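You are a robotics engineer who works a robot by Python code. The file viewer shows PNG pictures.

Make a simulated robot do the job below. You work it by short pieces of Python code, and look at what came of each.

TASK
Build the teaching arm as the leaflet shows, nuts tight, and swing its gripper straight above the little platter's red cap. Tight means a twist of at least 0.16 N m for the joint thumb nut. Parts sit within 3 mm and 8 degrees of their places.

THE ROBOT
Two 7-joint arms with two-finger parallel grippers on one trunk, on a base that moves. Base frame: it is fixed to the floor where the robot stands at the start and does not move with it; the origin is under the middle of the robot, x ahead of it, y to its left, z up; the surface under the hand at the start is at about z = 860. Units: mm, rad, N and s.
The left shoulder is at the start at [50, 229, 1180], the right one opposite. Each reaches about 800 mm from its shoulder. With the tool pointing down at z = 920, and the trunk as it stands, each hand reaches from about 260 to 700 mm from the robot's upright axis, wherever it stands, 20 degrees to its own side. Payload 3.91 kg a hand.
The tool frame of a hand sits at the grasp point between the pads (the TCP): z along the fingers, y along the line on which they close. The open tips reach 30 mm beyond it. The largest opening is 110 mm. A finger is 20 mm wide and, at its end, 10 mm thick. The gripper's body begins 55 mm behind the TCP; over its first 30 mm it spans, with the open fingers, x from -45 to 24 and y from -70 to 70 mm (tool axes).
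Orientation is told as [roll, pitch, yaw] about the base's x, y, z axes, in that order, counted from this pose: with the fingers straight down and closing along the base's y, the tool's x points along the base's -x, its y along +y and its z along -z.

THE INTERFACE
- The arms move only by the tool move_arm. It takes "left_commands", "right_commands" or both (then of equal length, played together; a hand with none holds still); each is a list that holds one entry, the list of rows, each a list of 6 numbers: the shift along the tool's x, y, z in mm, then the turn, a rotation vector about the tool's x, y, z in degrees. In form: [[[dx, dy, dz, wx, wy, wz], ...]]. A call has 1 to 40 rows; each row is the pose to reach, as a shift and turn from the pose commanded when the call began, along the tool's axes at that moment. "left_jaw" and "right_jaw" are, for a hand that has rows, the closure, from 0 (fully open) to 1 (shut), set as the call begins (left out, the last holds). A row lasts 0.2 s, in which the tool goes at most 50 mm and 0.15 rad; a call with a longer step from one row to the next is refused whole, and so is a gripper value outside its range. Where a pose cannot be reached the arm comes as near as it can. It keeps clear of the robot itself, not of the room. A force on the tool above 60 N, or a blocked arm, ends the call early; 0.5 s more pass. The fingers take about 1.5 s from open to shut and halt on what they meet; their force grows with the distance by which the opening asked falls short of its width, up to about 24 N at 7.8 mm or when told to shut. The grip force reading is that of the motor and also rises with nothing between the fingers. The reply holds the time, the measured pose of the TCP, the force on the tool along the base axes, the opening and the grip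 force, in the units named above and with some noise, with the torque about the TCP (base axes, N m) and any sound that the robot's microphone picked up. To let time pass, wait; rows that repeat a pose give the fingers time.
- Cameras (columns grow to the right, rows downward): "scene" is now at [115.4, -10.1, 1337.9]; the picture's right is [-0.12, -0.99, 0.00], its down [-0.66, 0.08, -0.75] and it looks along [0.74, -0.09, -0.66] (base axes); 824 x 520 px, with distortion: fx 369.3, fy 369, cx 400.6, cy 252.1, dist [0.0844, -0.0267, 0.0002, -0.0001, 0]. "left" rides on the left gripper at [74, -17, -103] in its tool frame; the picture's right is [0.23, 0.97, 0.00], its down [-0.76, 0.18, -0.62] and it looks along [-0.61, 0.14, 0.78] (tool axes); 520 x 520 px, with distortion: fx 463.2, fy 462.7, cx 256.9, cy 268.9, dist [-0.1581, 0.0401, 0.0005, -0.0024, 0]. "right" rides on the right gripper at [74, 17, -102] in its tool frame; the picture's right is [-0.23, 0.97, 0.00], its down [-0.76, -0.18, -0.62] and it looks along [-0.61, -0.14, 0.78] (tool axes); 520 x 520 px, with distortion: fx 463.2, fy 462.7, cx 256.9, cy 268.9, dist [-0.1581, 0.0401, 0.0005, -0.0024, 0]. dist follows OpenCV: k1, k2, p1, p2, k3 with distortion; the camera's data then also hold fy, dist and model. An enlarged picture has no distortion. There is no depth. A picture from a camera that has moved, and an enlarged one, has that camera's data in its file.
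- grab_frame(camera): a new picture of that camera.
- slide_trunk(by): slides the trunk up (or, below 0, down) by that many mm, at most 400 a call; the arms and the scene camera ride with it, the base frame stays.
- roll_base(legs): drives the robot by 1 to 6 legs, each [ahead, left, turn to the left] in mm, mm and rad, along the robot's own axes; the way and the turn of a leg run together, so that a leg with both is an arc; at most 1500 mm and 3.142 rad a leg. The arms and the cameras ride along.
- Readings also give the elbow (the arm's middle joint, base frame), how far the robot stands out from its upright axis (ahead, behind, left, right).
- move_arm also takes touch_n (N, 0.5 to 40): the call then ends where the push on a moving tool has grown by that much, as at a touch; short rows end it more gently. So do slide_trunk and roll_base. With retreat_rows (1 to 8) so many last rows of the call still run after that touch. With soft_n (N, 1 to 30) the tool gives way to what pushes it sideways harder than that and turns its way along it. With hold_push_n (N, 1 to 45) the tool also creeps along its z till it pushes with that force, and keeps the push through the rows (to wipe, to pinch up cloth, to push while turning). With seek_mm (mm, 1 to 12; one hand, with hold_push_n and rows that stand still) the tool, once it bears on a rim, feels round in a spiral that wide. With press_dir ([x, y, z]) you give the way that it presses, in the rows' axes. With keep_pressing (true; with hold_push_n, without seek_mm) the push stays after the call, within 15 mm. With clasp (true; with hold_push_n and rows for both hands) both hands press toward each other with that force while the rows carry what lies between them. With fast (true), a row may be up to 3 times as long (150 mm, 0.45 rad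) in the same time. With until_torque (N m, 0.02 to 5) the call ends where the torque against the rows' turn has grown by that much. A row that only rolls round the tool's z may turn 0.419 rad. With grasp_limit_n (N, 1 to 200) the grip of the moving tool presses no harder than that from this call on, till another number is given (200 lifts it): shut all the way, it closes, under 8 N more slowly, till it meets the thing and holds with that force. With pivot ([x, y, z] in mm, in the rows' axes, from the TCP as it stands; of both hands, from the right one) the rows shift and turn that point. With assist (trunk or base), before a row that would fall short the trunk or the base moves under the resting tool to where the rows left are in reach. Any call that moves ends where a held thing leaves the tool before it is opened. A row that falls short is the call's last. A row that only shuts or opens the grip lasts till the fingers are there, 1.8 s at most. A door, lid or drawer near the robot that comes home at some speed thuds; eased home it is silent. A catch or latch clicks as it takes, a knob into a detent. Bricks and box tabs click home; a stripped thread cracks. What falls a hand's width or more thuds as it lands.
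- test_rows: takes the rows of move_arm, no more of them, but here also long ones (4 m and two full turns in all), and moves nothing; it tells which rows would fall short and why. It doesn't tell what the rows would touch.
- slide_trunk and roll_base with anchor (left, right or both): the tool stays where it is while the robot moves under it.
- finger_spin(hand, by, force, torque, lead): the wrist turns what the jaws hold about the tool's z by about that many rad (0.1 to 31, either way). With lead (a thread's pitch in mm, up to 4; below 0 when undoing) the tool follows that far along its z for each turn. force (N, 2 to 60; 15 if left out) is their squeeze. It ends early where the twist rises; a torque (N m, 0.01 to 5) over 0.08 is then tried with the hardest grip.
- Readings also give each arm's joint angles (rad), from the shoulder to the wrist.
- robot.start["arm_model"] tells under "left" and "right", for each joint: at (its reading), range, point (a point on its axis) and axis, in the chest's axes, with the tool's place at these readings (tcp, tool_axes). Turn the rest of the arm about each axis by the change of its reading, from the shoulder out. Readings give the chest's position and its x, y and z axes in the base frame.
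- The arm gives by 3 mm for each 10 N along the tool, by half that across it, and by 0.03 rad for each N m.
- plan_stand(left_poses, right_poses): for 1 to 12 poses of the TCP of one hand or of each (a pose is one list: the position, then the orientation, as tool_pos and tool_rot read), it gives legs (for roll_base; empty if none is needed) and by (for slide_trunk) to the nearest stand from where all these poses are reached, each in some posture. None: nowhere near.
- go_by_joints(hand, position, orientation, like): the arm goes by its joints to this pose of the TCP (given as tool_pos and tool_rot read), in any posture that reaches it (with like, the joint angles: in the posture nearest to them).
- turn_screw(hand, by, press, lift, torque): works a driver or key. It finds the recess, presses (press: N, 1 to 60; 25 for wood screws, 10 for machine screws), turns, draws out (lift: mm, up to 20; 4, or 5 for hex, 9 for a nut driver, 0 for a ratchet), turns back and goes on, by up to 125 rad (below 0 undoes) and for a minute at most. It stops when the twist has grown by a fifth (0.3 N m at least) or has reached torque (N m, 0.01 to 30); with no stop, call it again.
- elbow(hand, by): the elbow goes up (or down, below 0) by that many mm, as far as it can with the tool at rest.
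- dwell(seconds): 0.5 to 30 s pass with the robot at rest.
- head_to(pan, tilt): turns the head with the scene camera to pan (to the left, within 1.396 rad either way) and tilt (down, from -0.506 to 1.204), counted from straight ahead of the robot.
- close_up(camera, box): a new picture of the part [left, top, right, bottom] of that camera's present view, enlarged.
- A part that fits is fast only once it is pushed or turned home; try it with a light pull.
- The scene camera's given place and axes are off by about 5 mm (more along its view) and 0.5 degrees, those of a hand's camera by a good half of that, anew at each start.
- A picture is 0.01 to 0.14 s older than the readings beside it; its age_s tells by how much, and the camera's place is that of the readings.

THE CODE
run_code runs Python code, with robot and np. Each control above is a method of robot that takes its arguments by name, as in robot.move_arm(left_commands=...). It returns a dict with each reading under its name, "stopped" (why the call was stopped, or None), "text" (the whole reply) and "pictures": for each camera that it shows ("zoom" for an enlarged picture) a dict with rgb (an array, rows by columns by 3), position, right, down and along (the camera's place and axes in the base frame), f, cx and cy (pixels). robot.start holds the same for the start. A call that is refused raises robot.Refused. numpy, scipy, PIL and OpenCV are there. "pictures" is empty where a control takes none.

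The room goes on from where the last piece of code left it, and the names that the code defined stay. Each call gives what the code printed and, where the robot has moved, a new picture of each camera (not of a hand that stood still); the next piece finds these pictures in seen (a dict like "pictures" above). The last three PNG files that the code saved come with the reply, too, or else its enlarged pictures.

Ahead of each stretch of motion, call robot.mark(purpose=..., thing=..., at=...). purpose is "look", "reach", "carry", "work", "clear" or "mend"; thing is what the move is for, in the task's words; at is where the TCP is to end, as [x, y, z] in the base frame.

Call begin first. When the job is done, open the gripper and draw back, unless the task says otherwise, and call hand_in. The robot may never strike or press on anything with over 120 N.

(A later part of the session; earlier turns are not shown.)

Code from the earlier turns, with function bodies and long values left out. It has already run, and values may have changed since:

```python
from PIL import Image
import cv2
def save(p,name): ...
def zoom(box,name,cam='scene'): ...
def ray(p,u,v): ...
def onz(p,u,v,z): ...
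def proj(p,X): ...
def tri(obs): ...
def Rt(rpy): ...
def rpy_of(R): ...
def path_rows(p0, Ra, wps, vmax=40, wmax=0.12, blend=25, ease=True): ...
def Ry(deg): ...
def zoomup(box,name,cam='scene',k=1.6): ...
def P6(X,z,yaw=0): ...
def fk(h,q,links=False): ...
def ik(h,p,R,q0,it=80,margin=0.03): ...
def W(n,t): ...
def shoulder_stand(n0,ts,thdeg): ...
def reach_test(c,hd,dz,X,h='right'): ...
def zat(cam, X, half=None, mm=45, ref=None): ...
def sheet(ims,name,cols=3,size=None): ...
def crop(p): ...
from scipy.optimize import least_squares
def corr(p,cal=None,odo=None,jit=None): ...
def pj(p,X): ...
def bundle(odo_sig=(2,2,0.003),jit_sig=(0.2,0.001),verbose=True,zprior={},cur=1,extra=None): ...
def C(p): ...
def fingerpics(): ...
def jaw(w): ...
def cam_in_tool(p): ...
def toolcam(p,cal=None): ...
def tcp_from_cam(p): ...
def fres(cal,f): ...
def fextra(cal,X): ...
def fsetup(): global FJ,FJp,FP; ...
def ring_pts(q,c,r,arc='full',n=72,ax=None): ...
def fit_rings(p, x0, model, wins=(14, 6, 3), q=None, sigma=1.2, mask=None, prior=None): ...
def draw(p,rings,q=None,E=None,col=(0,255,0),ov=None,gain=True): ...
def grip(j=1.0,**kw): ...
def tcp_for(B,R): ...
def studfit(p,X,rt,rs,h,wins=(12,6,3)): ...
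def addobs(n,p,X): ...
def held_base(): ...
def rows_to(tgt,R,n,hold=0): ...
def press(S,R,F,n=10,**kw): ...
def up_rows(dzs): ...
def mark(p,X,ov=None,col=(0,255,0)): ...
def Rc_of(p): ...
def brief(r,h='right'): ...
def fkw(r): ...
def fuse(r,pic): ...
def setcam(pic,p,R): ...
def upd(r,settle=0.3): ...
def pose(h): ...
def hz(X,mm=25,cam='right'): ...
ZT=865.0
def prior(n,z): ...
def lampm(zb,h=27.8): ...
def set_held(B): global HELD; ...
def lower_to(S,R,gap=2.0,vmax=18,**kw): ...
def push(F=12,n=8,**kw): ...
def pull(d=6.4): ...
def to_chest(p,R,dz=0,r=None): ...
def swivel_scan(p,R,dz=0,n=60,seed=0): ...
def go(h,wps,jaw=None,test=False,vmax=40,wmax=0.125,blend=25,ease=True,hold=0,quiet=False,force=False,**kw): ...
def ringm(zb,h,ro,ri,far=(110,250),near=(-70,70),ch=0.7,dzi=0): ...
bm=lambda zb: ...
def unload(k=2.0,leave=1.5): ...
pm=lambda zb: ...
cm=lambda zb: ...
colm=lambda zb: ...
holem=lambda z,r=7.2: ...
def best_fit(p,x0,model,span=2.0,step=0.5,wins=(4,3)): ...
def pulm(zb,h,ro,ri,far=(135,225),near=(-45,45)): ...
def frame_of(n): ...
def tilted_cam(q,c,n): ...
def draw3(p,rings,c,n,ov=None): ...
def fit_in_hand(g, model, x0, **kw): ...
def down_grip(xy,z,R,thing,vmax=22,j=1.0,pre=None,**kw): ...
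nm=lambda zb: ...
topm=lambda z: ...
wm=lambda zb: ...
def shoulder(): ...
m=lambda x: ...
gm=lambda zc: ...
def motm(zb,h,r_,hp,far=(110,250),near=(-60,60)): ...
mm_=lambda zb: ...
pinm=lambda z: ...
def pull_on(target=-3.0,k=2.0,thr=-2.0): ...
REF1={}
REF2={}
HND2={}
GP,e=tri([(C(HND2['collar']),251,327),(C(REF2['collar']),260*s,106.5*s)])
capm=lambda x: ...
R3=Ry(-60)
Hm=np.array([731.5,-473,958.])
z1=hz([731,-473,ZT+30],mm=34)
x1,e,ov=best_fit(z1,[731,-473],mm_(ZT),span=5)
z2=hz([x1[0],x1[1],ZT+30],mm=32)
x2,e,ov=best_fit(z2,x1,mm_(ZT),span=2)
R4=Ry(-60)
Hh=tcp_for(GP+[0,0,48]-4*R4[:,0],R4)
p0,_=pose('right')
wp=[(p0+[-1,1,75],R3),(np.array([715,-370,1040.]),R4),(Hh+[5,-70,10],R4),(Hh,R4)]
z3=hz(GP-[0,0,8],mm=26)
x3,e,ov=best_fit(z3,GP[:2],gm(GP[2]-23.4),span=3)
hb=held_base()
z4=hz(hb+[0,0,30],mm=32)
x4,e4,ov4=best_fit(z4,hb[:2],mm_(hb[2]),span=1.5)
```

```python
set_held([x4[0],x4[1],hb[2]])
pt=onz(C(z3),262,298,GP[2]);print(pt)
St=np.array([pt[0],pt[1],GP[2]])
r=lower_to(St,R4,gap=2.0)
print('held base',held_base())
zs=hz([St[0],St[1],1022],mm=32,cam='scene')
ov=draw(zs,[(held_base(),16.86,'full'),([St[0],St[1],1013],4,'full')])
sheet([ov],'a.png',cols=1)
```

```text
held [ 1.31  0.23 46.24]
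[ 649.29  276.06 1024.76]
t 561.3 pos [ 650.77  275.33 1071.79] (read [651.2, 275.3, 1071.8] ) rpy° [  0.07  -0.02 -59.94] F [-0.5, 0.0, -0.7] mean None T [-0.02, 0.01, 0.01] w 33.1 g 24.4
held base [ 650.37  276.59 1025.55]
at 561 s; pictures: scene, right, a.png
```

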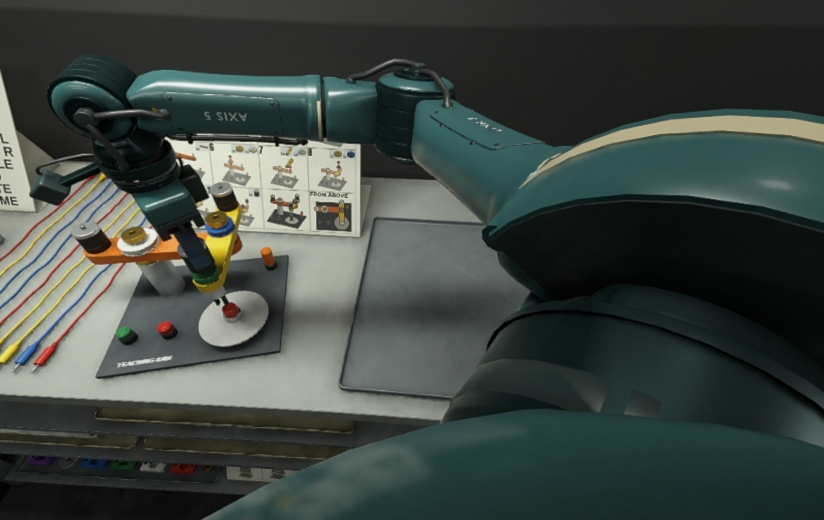

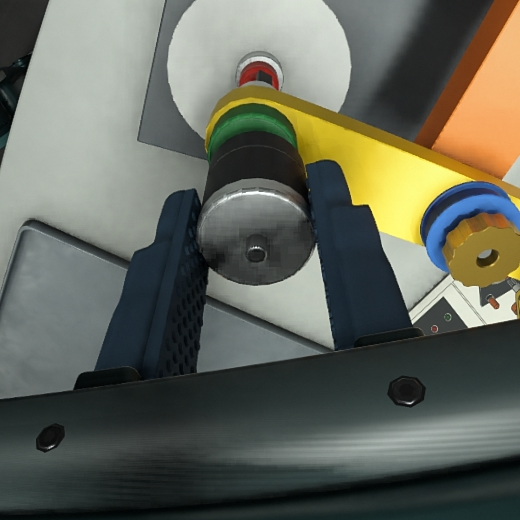

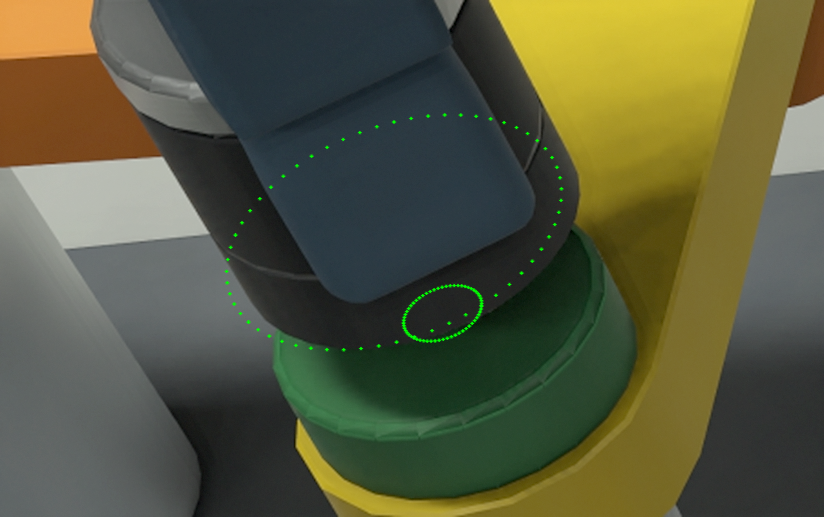

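```python
z5=hz([St[0],St[1],1012],mm=30)
cm=lambda x:[([x[0],x[1],GP[2]-23.4],16.83,(-50,50)),([x[0],x[1],GP[2]-23.4+10.4],16.83,(-40,40))]
x5,e,ov=best_fit(z5,St[:2],cm,span=2)
print(x5,e,held_base())
sheet([ov],'a.png',cols=1)
```

```text
[648.9  277.09] 0.6163322080005349 [ 650.37  276.59 1025.55]
at 561 s; pictures: a.png
```

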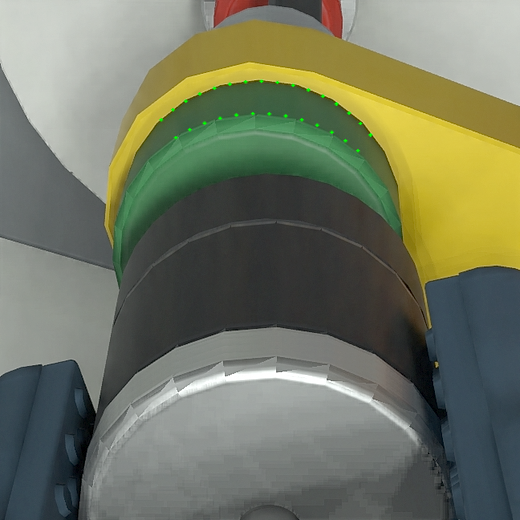

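```python
p0,Ra=pose('right')
dl=Ra.T@np.array([-1.6,0.5,0])
row=[float(v) for v in dl]+[0.,0.,0.]
robot.mark(purpose='work',thing='motor',at=tcp_for([649,276.6,1013],R4).tolist())
r=upd(robot.move_arm(right_commands=[[row]*13],hold_push_n=13));brief(r);print(held_base())
zs=hz([649,276,975],mm=75,cam='scene')
sheet([zs['rgb']],'a.png',cols=1)
```

```text
t 564.1 pos [ 649.05  276.34 1057.24] (read [649.0, 276.5, 1056.8] ) rpy° [  0.51   0.06 -59.93] F [-2.2, -1.5, 11.9] mean [-1.39, -0.61, 8.05] T [0.03, -0.07, -0.05] w 33.1 g 23.9
  > heard: snap
[ 648.92  277.83 1011.  ]
at 564 s; pictures: scene, right, a.png
```

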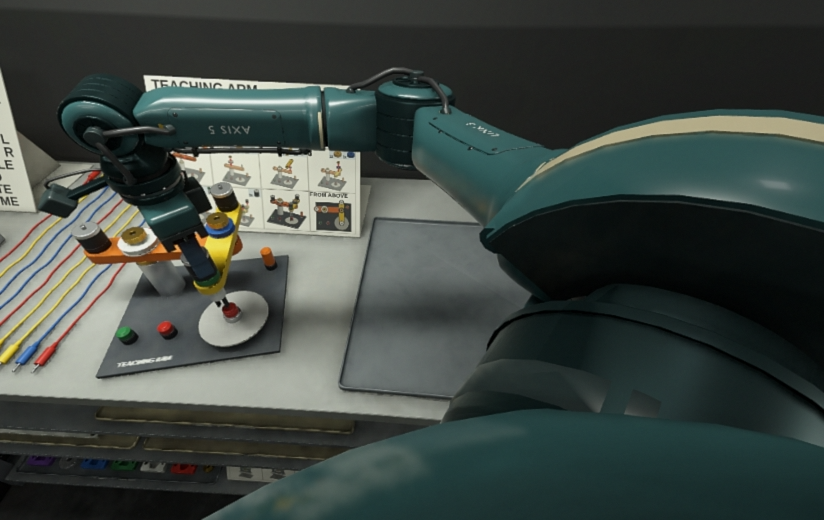

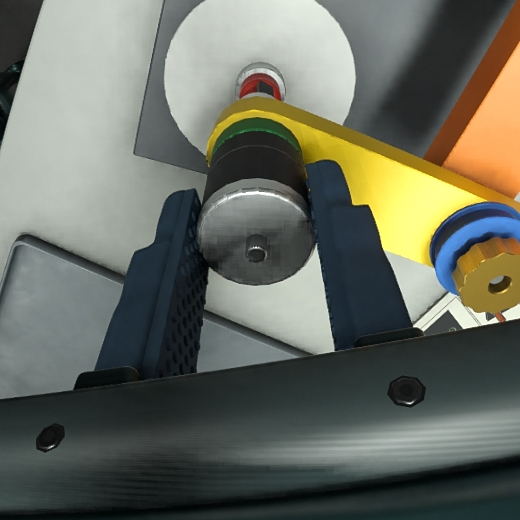

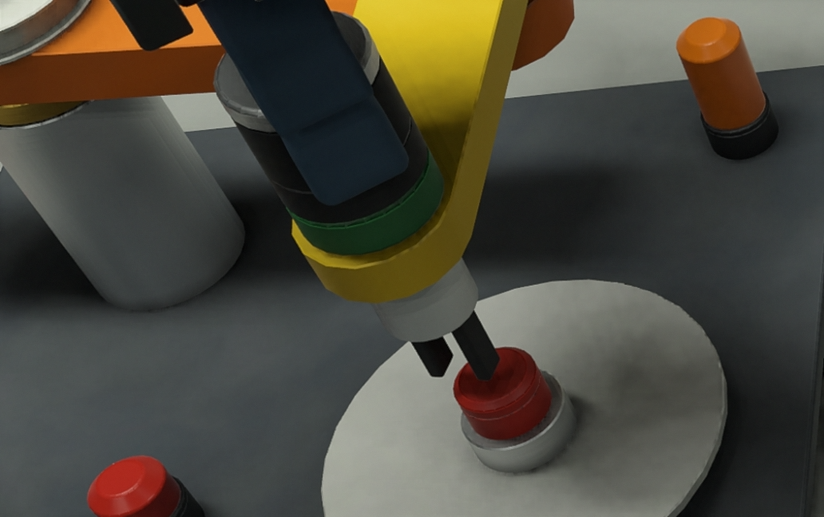

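```python
r=pull(9.0);print(held_base())
zs=hz([649,276,975],mm=75,cam='scene')
zs2=hz([649,276,1005],mm=30,cam='scene')
sheet([zs['rgb'],zs2['rgb']],'a.png',cols=2)
```

```text
t 565.2 pos [ 649.66  275.78 1059.61] (read [650.0, 275.1, 1059.5] ) rpy° [  0.16   0.08 -59.83] F [-0.3, 1.0, 1.5] mean [-0.27, 0.56, 1.79] T [0.06, -0.03, 0.0] w 33.1 g 23.5
[ 649.27  277.15 1013.37]
at 565 s; pictures: scene, right, a.png
```

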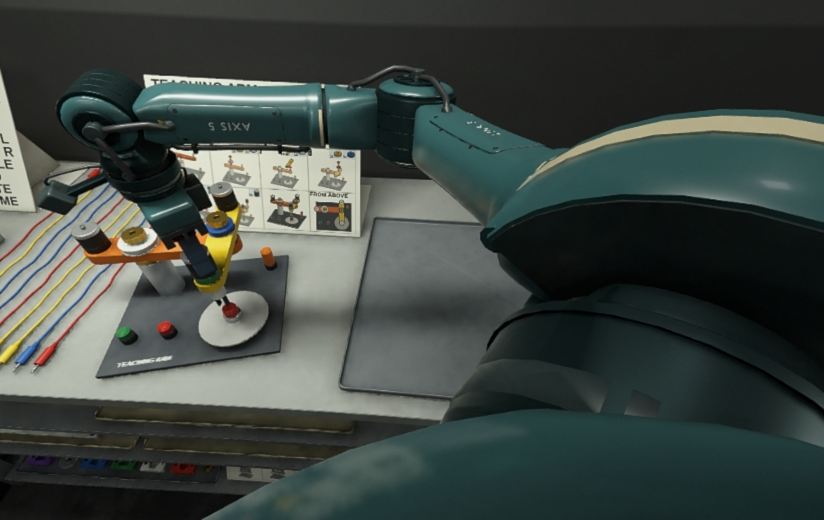

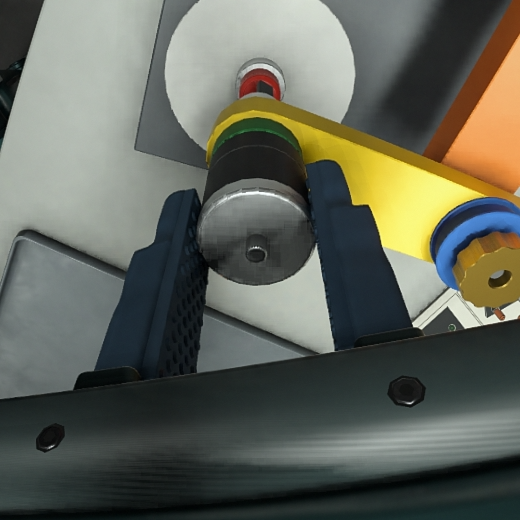

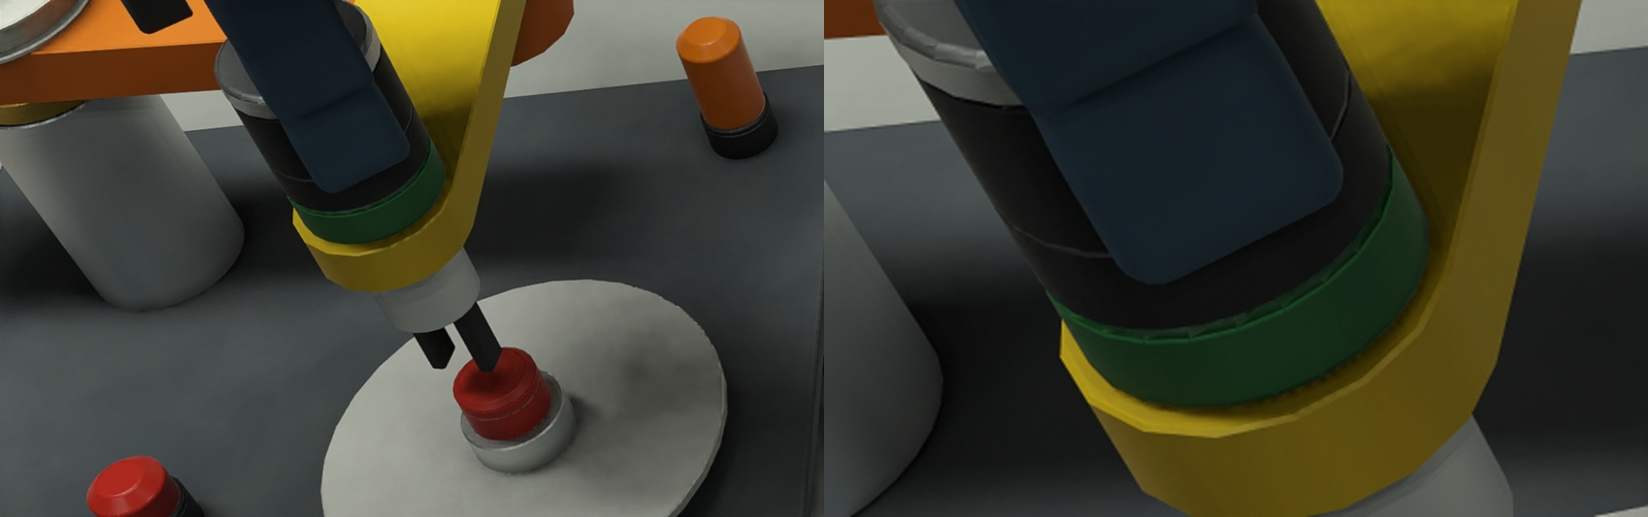

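```python
r=upd(robot.move_arm(right_commands=[up_rows([2.5,3.5,3.5,3.5])]));brief(r);print(held_base())
zs=hz([649,276,975],mm=75,cam='scene')
zs2=hz([649,276,1005],mm=30,cam='scene')
sheet([zs['rgb'],zs2['rgb']],'a.png',cols=2)
```

```text
t 566.1 pos [ 649.98  275.84 1062.74] (read [650.1, 276.1, 1062.3] ) rpy° [  0.06  -0.03 -59.93] F [1.0, 0.3, -0.1] mean [0.74, 0.23, -0.27] T [0.02, -0.02, -0.01] w 33.1 g 23.7
[ 649.57  277.09 1016.5 ]
at 566 s; pictures: scene, a.png
```

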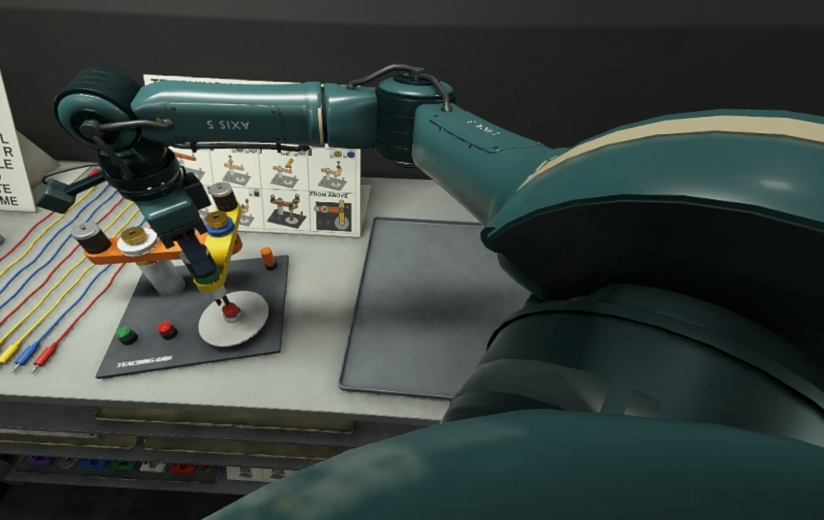

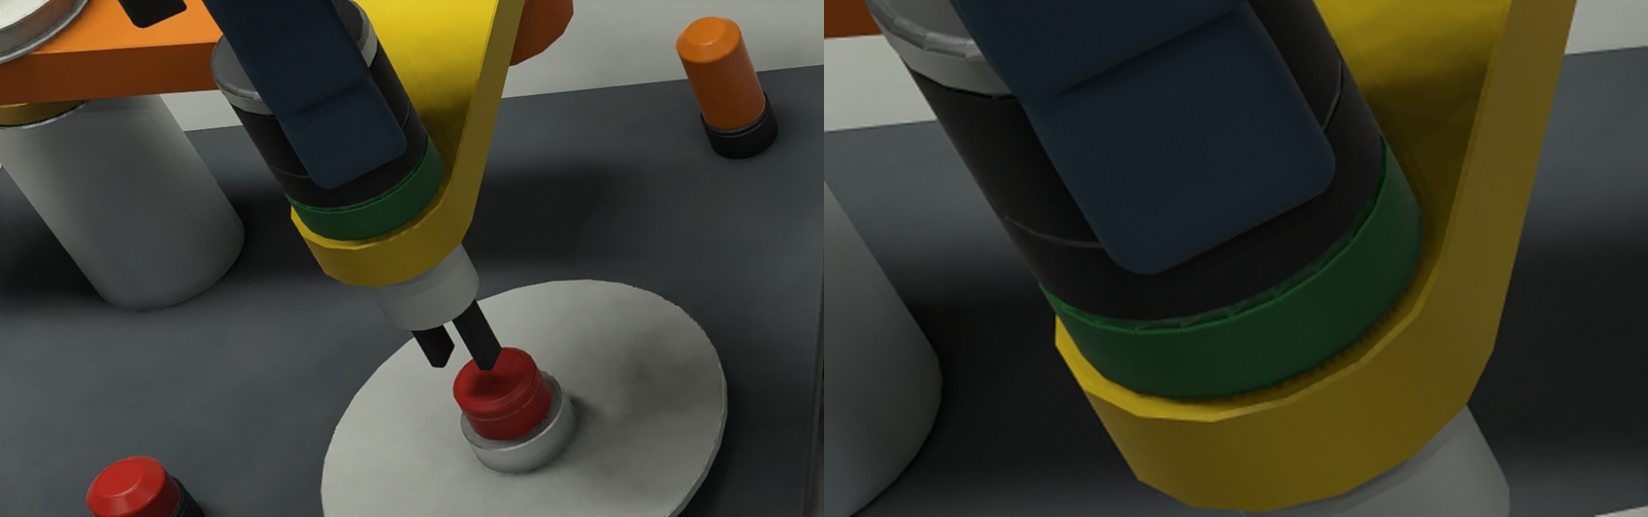

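```python
r=upd(robot.move_arm(right_commands=[up_rows([2.2,3,3,3])]));brief(r);print(held_base())
zs=hz([649,276,975],mm=75,cam='scene')
zs2=hz([649,276,1005],mm=30,cam='scene')
sheet([zs['rgb'],zs2['rgb']],'a.png',cols=2)
```

```text
t 567.0 pos [ 649.69  275.56 1066.21] (read [650.3, 275.1, 1065.9] ) rpy° [  0.03  -0.01 -59.94] F [0.7, 0.2, -0.7] mean [0.08, -0.04, -1.38] T [-0.01, -0.01, 0.0] w 33.1 g 24.0
[ 649.26  276.82 1019.97]
at 567 s; pictures: scene, right, a.png
```

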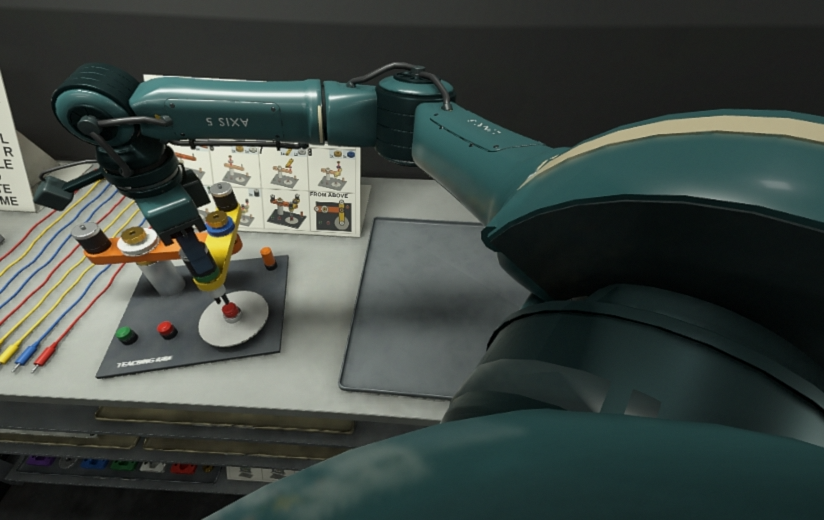

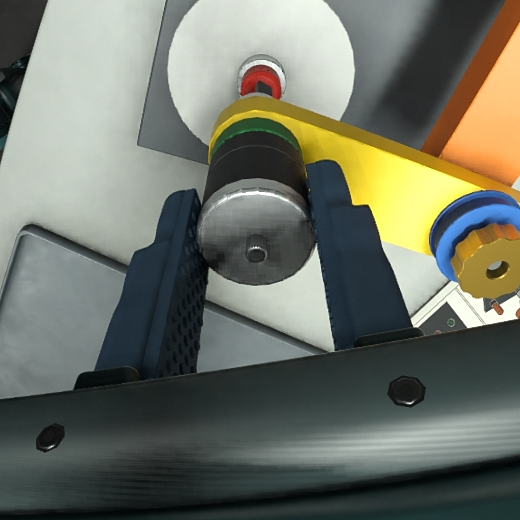

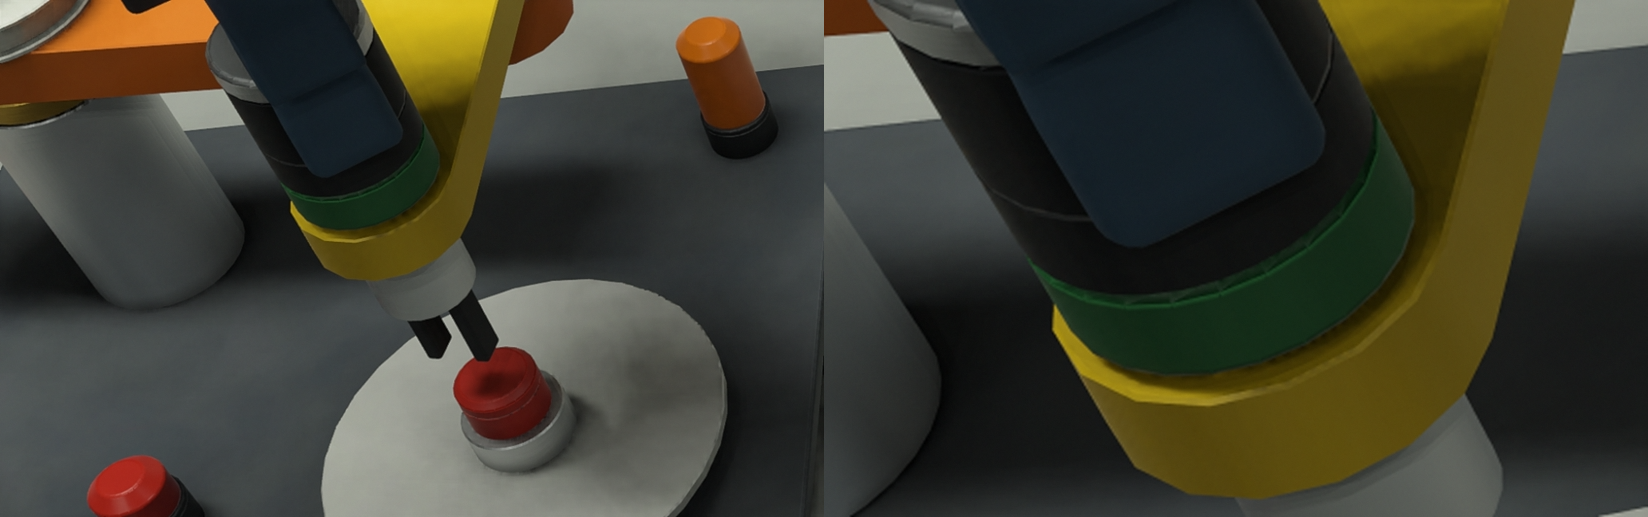

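```python
def br(p,g=0.55): return np.ascontiguousarray((255*(p['rgb']/255.)**g).astype(np.uint8))
Image.fromarray(br(REF1['cap'])[150:450,230:630]).resize((1200,900),Image.LANCZOS).save('a.png')
Image.fromarray(br(REF2['cap'])[100:400,180:580]).resize((1200,900),Image.LANCZOS).save('b.png')
Image.fromarray(br(HND2['cap'])[100:320,130:423]).resize((1172,880),Image.LANCZOS).save('c.png')
```

```text
at 567 s; pictures: a.png, b.png, c.png
```

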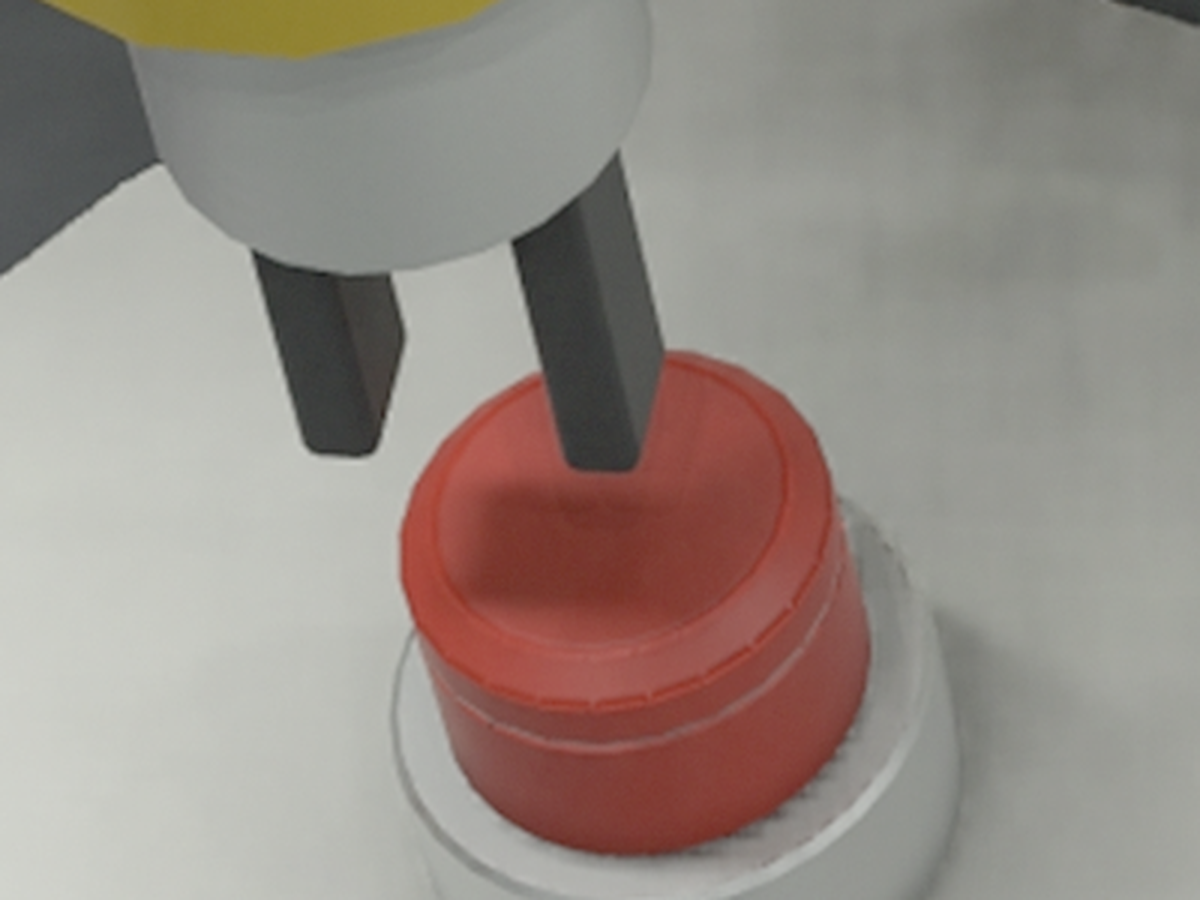

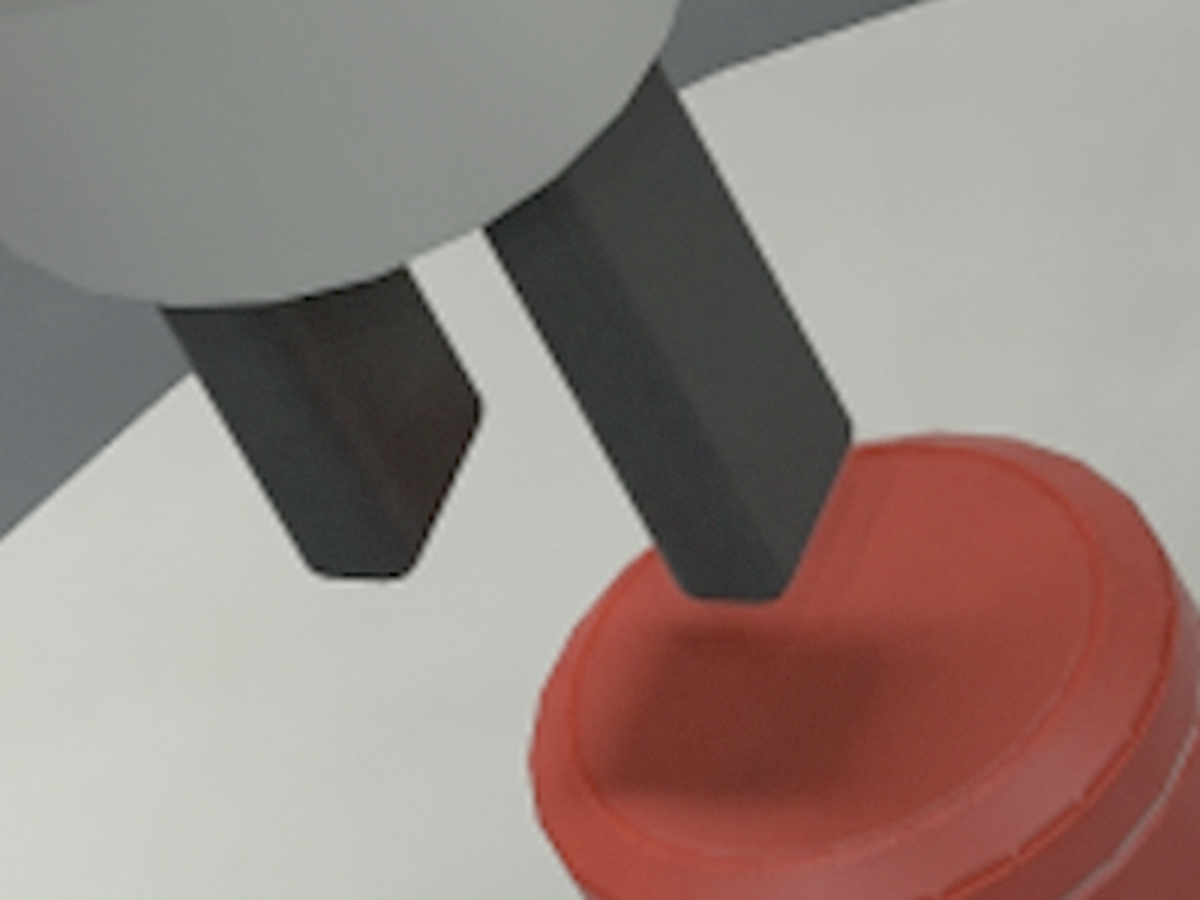

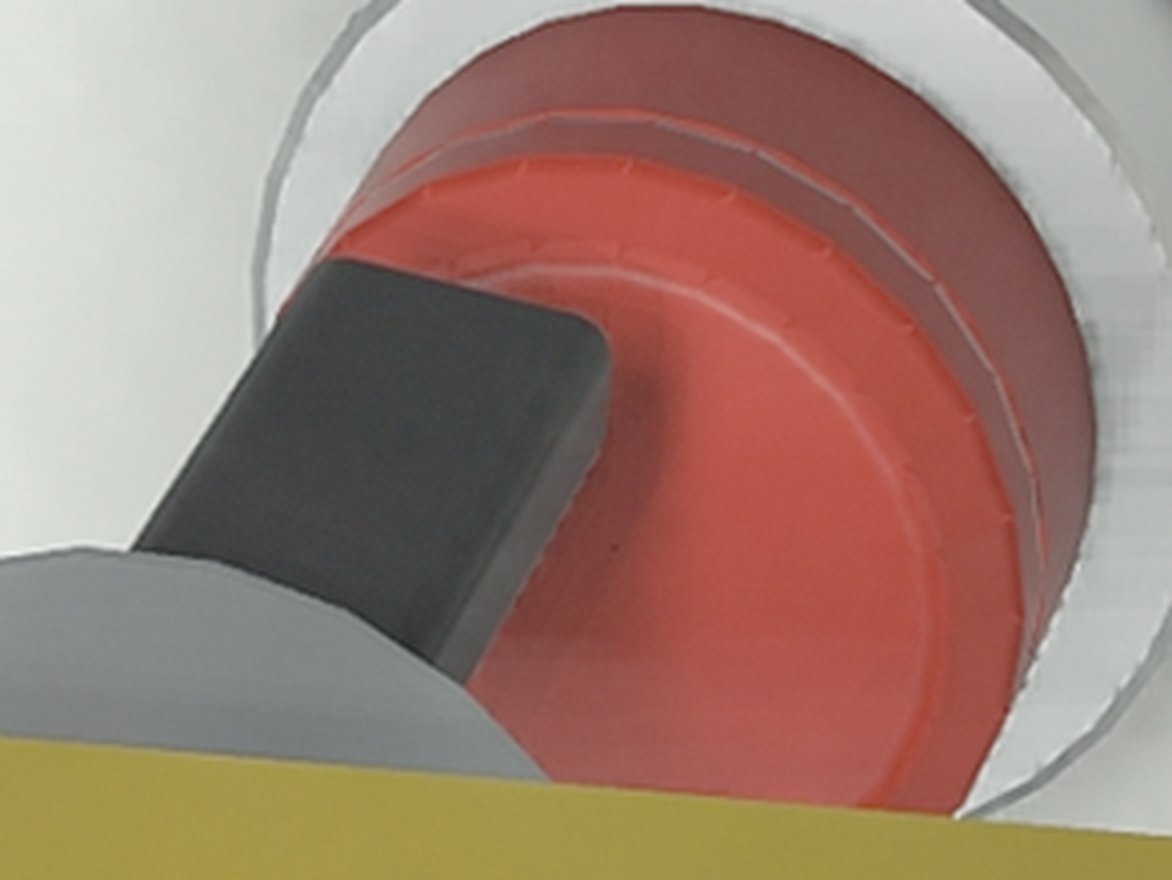

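```python
def prong_pts(x):
    cx,cy,z,th,a,b1,b2=x
    ex=np.array([np.cos(th),np.sin(th),0]);ey=np.array([-np.sin(th),np.cos(th),0]);c=np.array([cx,cy,z])
    return dict(L1=c-a*ex+b2*ey,L2=c-a*ex+b1*ey,L3=c+a*ex+b1*ey,L4=c+a*ex+b2*ey,R1=c-a*ex-b1*ey,R2=c-a*ex-b2*ey,R3=c+a*ex-b2*ey,R4=c+a*ex-b1*ey)
def cv(o,sc,uv): return np.array(o)+(np.array(uv)+0.5)/sc-0.5
obs=[]
for k,uv in zip(['L1','L2','L3','R1','R2','R3'],[(305,455),(375,458),(408,333),(567,471),(637,473),(667,350)]): obs.append((C(REF1['cap']),k,cv((230,150),3,uv)))
for k,uv in zip(['L1','L2','L3','R1','R2','R3'],[(312,576),(407,581),(486,405),(686,599),(781,603),(857,432)]): obs.append((C(REF2['cap']),k,cv((180,100),3,uv)))
for k,uv in zip(['L1','L4','L3'],[(325,255),(612,325),(605,450)]): obs.append((C(HND2['cap']),k,cv((130,100),4,uv)))
res=lambda x:np.concatenate([pj(q,prong_pts(x)[k])-uv for q,k,uv in obs])
s_=least_squares(res,[649,276,930,0,4,4.5,8.5]);PR=s_.x;print(PR,np.degrees(PR[3]),np.round(s_.fun,1))
# cap top
o1=cv((230,150),3,(611,508));o2=cv((180,100),3,(838,655))
print('cap',tri([(C(REF1['cap']),*o1),(C(REF2['cap']),*o2)]))
for z in (916,917,918,919):
    xh,e,ov=fit_rings(HND2['cap'],[653,275.5],lambda x:[([x[0],x[1],z-1.5],10.8,(-30,110))],wins=(6,3))
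    print(z,onz(C(REF1['cap']),*o1,z),onz(C(REF2['cap']),*o2,z),xh,e)
sheet([ov],'a.png',cols=1)
```

```text
[651.08 278.51 930.45  -0.22   3.64   4.91   8.37] -12.515073371573697 [ 0.4  1.9  0.1  1.9 -0.5  3.1  1.5  0.2  1.2  0.5  0.9  1.  -2.7  1.1 -1.6  0.8 -1.5  2.2 -1.6 -1.4 -0.5 -1.4 -0.3 -1.7  3.4  1.9  1.9  1.5  0.5
  2.6]
cap (array([653.68, 274.58, 916.87]), [0.03, 0.03])
916 [654.34 274.7  916.  ] [654.32 274.95 916.  ] [652.77 275.5 ] 0.404430967283987
917 [653.63 274.56 917.  ] [653.54 274.53 917.  ] [653.03 275.79] 0.2606902498626287
918 [652.91 274.41 918.  ] [652.75 274.1  918.  ] [652.7  275.22] 0.27160084366183196
919 [652.19 274.27 919.  ] [651.96 273.67 919.  ] [652.92 275.53] 0.07248608683972055
at 567 s; pictures: a.png
```

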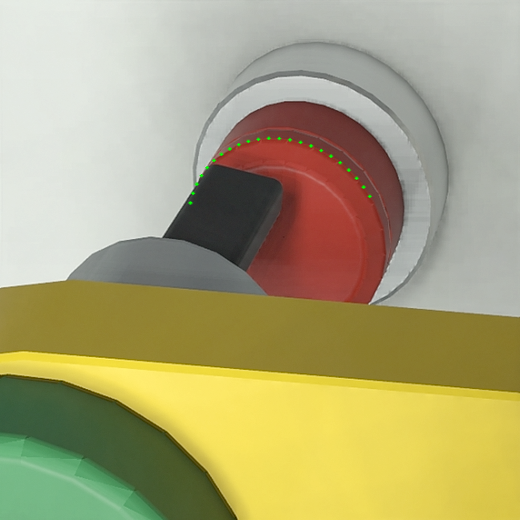

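```python
def prong_ov(p,x,sc=1,box=None,g=0.55):
    im=br(p,g);q=C(p)
    if box is None: box=(0,0,im.shape[1],im.shape[0])
    im=np.ascontiguousarray(np.array(Image.fromarray(im[box[1]:box[3],box[0]:box[2]]).resize(((box[2]-box[0])*sc,(box[3]-box[1])*sc),Image.LANCZOS)))
    if x is not None:
        for k,P in prong_pts(x).items():
            uv=(pj(q,P)-box[:2]+0.5)*sc-0.5
            cv2.drawMarker(im,(int(round(uv[0])),int(round(uv[1]))),(0,255,0),cv2.MARKER_CROSS,9,1)
    return im
A=hz([652,275,930],mm=22,cam='scene');B=hz([652,278,925],mm=18)
Image.fromarray(prong_ov(A,None,1)).save('a.png');Image.fromarray(prong_ov(B,None,2)).save('b.png')
```

```text
at 567 s; pictures: a.png, b.png
```

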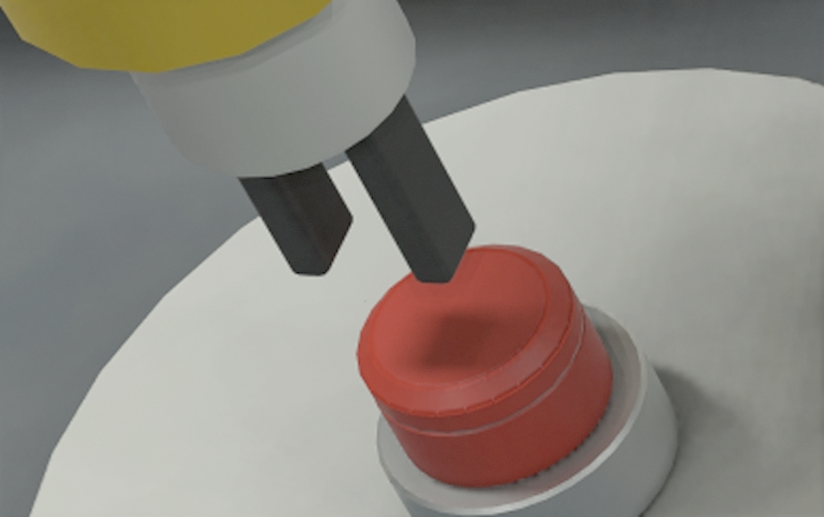

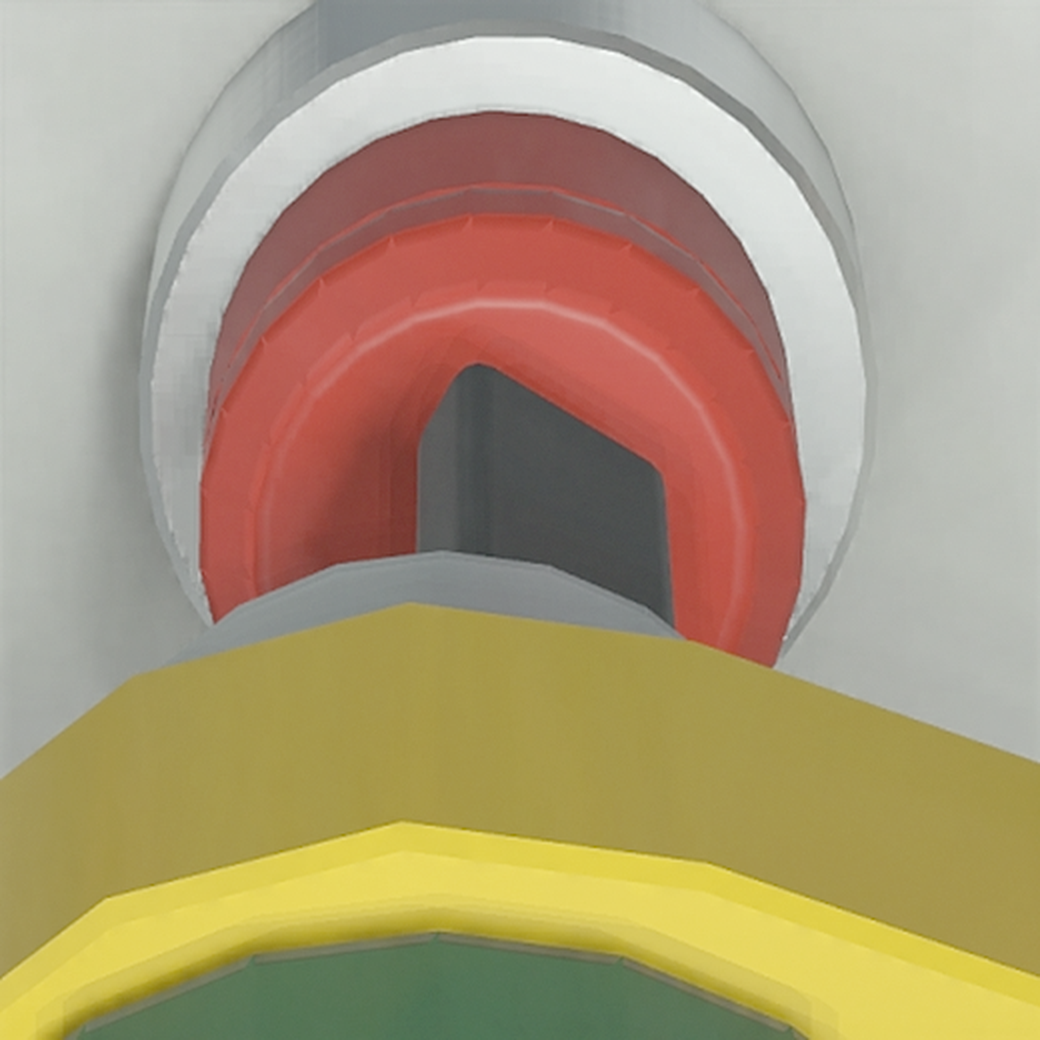

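```python
def fit_prongs(obs,x0=None,fix=True):
    if fix:
        full=lambda x:np.r_[x,PR[4:]]
        s_=least_squares(lambda x:np.concatenate([(pj(q,prong_pts(full(x))[k])-uv) for q,k,uv in obs]),PR[:4]);X=full(s_.x)
    print('prongs',X[:3],'deg',np.degrees(X[3]),'res',np.round(s_.fun,1));return X
obs=[(C(A),k,np.array(uv,float)) for k,uv in zip(['L1','L2','L3','R1','R2','R3'],[(294,273),(325,276),(354,217),(418,281),(450,283),(477,227)])]
obs+=[(C(B),k,cv((0,0),2,uv)) for k,uv in zip(['L2','L1','L4'],[(419,432),(471,356),(662,466)])]
Xp=fit_prongs(obs)
print('cap scene',onz(C(A),459,318,918))
xh,e,ov=fit_rings(B,[653,275.5],lambda x:[([x[0],x[1],916.5],10.8,(-100,100))],wins=(10,4,3))
print('cap hand',xh,e)
z5=hz([649.3,276.8,1015],mm=30)
hb=held_base()
x4,e4,ov4=best_fit(hz(hb+[0,0,30],mm=32),hb[:2],mm_(hb[2]),span=1.5);print('motor',x4,hb)
ze=hz([750,271,1030],mm=25,cam='scene')
sheet([ov,ov4,ze['rgb']],'a.png',cols=3)
```

```text
prongs [650.09 276.45 933.76] deg -11.686923444789299 res [-4.7  7.  -2.5  4.9 -5.7  6.4 -1.2  2.6  0.   1.5 -2.3 -0.1  3.7 12.1  2.4  2.4  2.9  1.1]
cap scene [652.83 274.24 918.  ]
cap hand [652.27 275.39] 0.43901384715284786
motor [649.35 276.78] [ 649.26  276.82 1019.97]
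at 567 s; pictures: none, as the robot has not moved
```

```python
def ang(p,a,b,z):
    d=onz(C(p),*b,z)-onz(C(p),*a,z);return np.degrees(np.arctan2(d[1],d[0])),np.linalg.norm(d)
print(ang(A,(308,274.5),(434,282),933.8),ang(A,(450,283),(477,227),933.8),ang(B,(245,182),(325,228),933.8))
print(ang(REF1['cap'],cv((230,150),3,(340,456)),cv((230,150),3,(602,472)),930.5),ang(HND2['cap'],cv((130,100),4,(350,260)),cv((130,100),4,(570,313)),930.5))
z_a=robot.close_up(camera='scene',box=[262,190,360,238])['pictures']['zoom']
Image.fromarray(z_a['rgb']).resize((1648,int(1648*z_a['rgb'].shape[0]/824)),Image.LANCZOS).save('a.png')
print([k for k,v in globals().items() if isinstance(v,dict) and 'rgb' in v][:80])
```

```text
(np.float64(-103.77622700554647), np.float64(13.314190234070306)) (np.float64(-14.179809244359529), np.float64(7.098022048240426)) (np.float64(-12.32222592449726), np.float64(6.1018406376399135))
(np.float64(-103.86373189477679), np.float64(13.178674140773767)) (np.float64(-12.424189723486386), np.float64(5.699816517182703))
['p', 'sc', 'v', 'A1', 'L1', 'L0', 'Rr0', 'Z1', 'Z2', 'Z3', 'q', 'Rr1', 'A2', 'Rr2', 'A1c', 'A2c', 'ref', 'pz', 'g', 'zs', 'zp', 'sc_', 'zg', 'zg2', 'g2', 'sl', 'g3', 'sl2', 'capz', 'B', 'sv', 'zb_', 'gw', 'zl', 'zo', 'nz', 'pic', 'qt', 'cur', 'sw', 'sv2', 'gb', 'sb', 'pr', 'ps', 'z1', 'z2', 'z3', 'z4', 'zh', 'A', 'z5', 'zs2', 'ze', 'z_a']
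at 567 s; pictures: a.png
```

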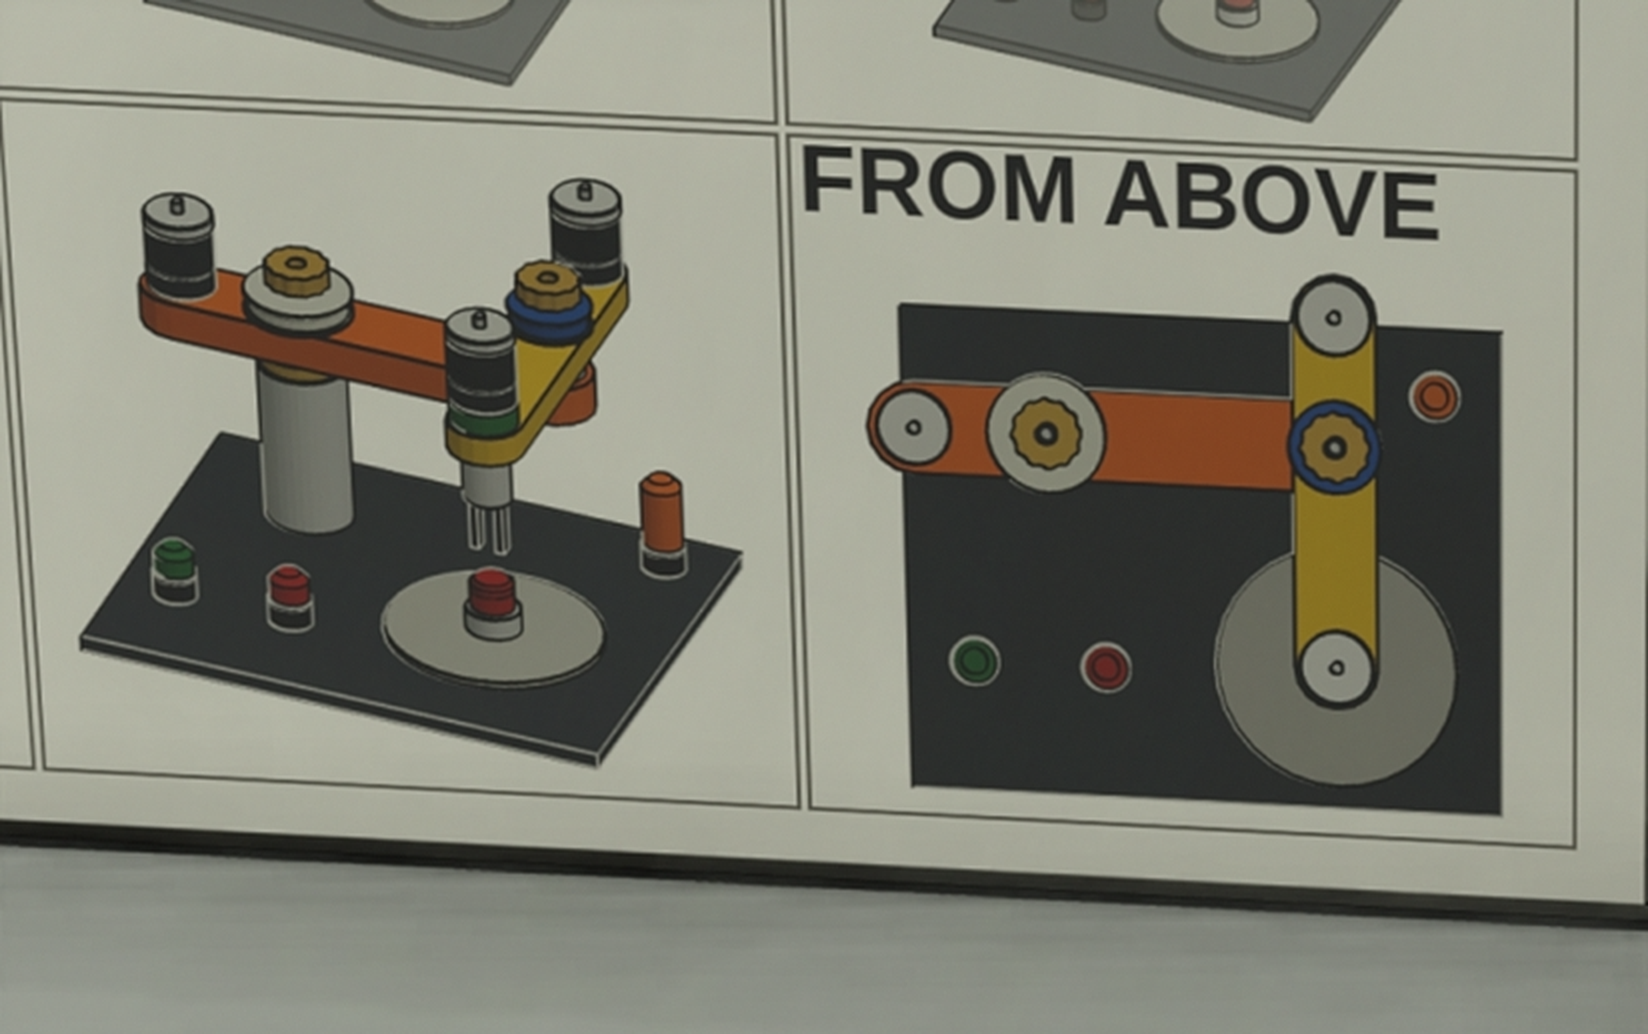

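```python
R5=Ry(-47.8)
T1=tcp_for([651.9,273.7,1018.5],R5);T2=tcp_for([651.9,273.7,1014.0],R5)
robot.mark(purpose='work',thing='gripper of the teaching arm',at=T2.tolist())
rows=rows_to(T1,R5,4)+rows_to(T2,R5,1,hold=2)
r=upd(robot.move_arm(right_commands=[rows]));brief(r);print(held_base())
A=hz([652,275,930],mm=22,cam='scene');B=hz([652,276,925],mm=18)
zs=hz([649,276,975],mm=75,cam='scene')
Image.fromarray(prong_ov(A,None,1)).save('a.png');Image.fromarray(prong_ov(B,None,2)).save('b.png');Image.fromarray(zs['rgb']).save('c.png')
```

```text
t 568.5 pos [ 651.39  273.05 1061.26] (read [651.5, 273.0, 1061.0] ) rpy° [  0.04   0.18 -48.02] F [-0.9, 0.8, 1.9] mean [-1.0, 0.55, 0.74] T [0.01, 0.02, 0.02] w 33.1 g 23.8
[ 650.6   274.31 1015.02]
at 569 s; pictures: scene, right, a.png, b.png, c.png
```

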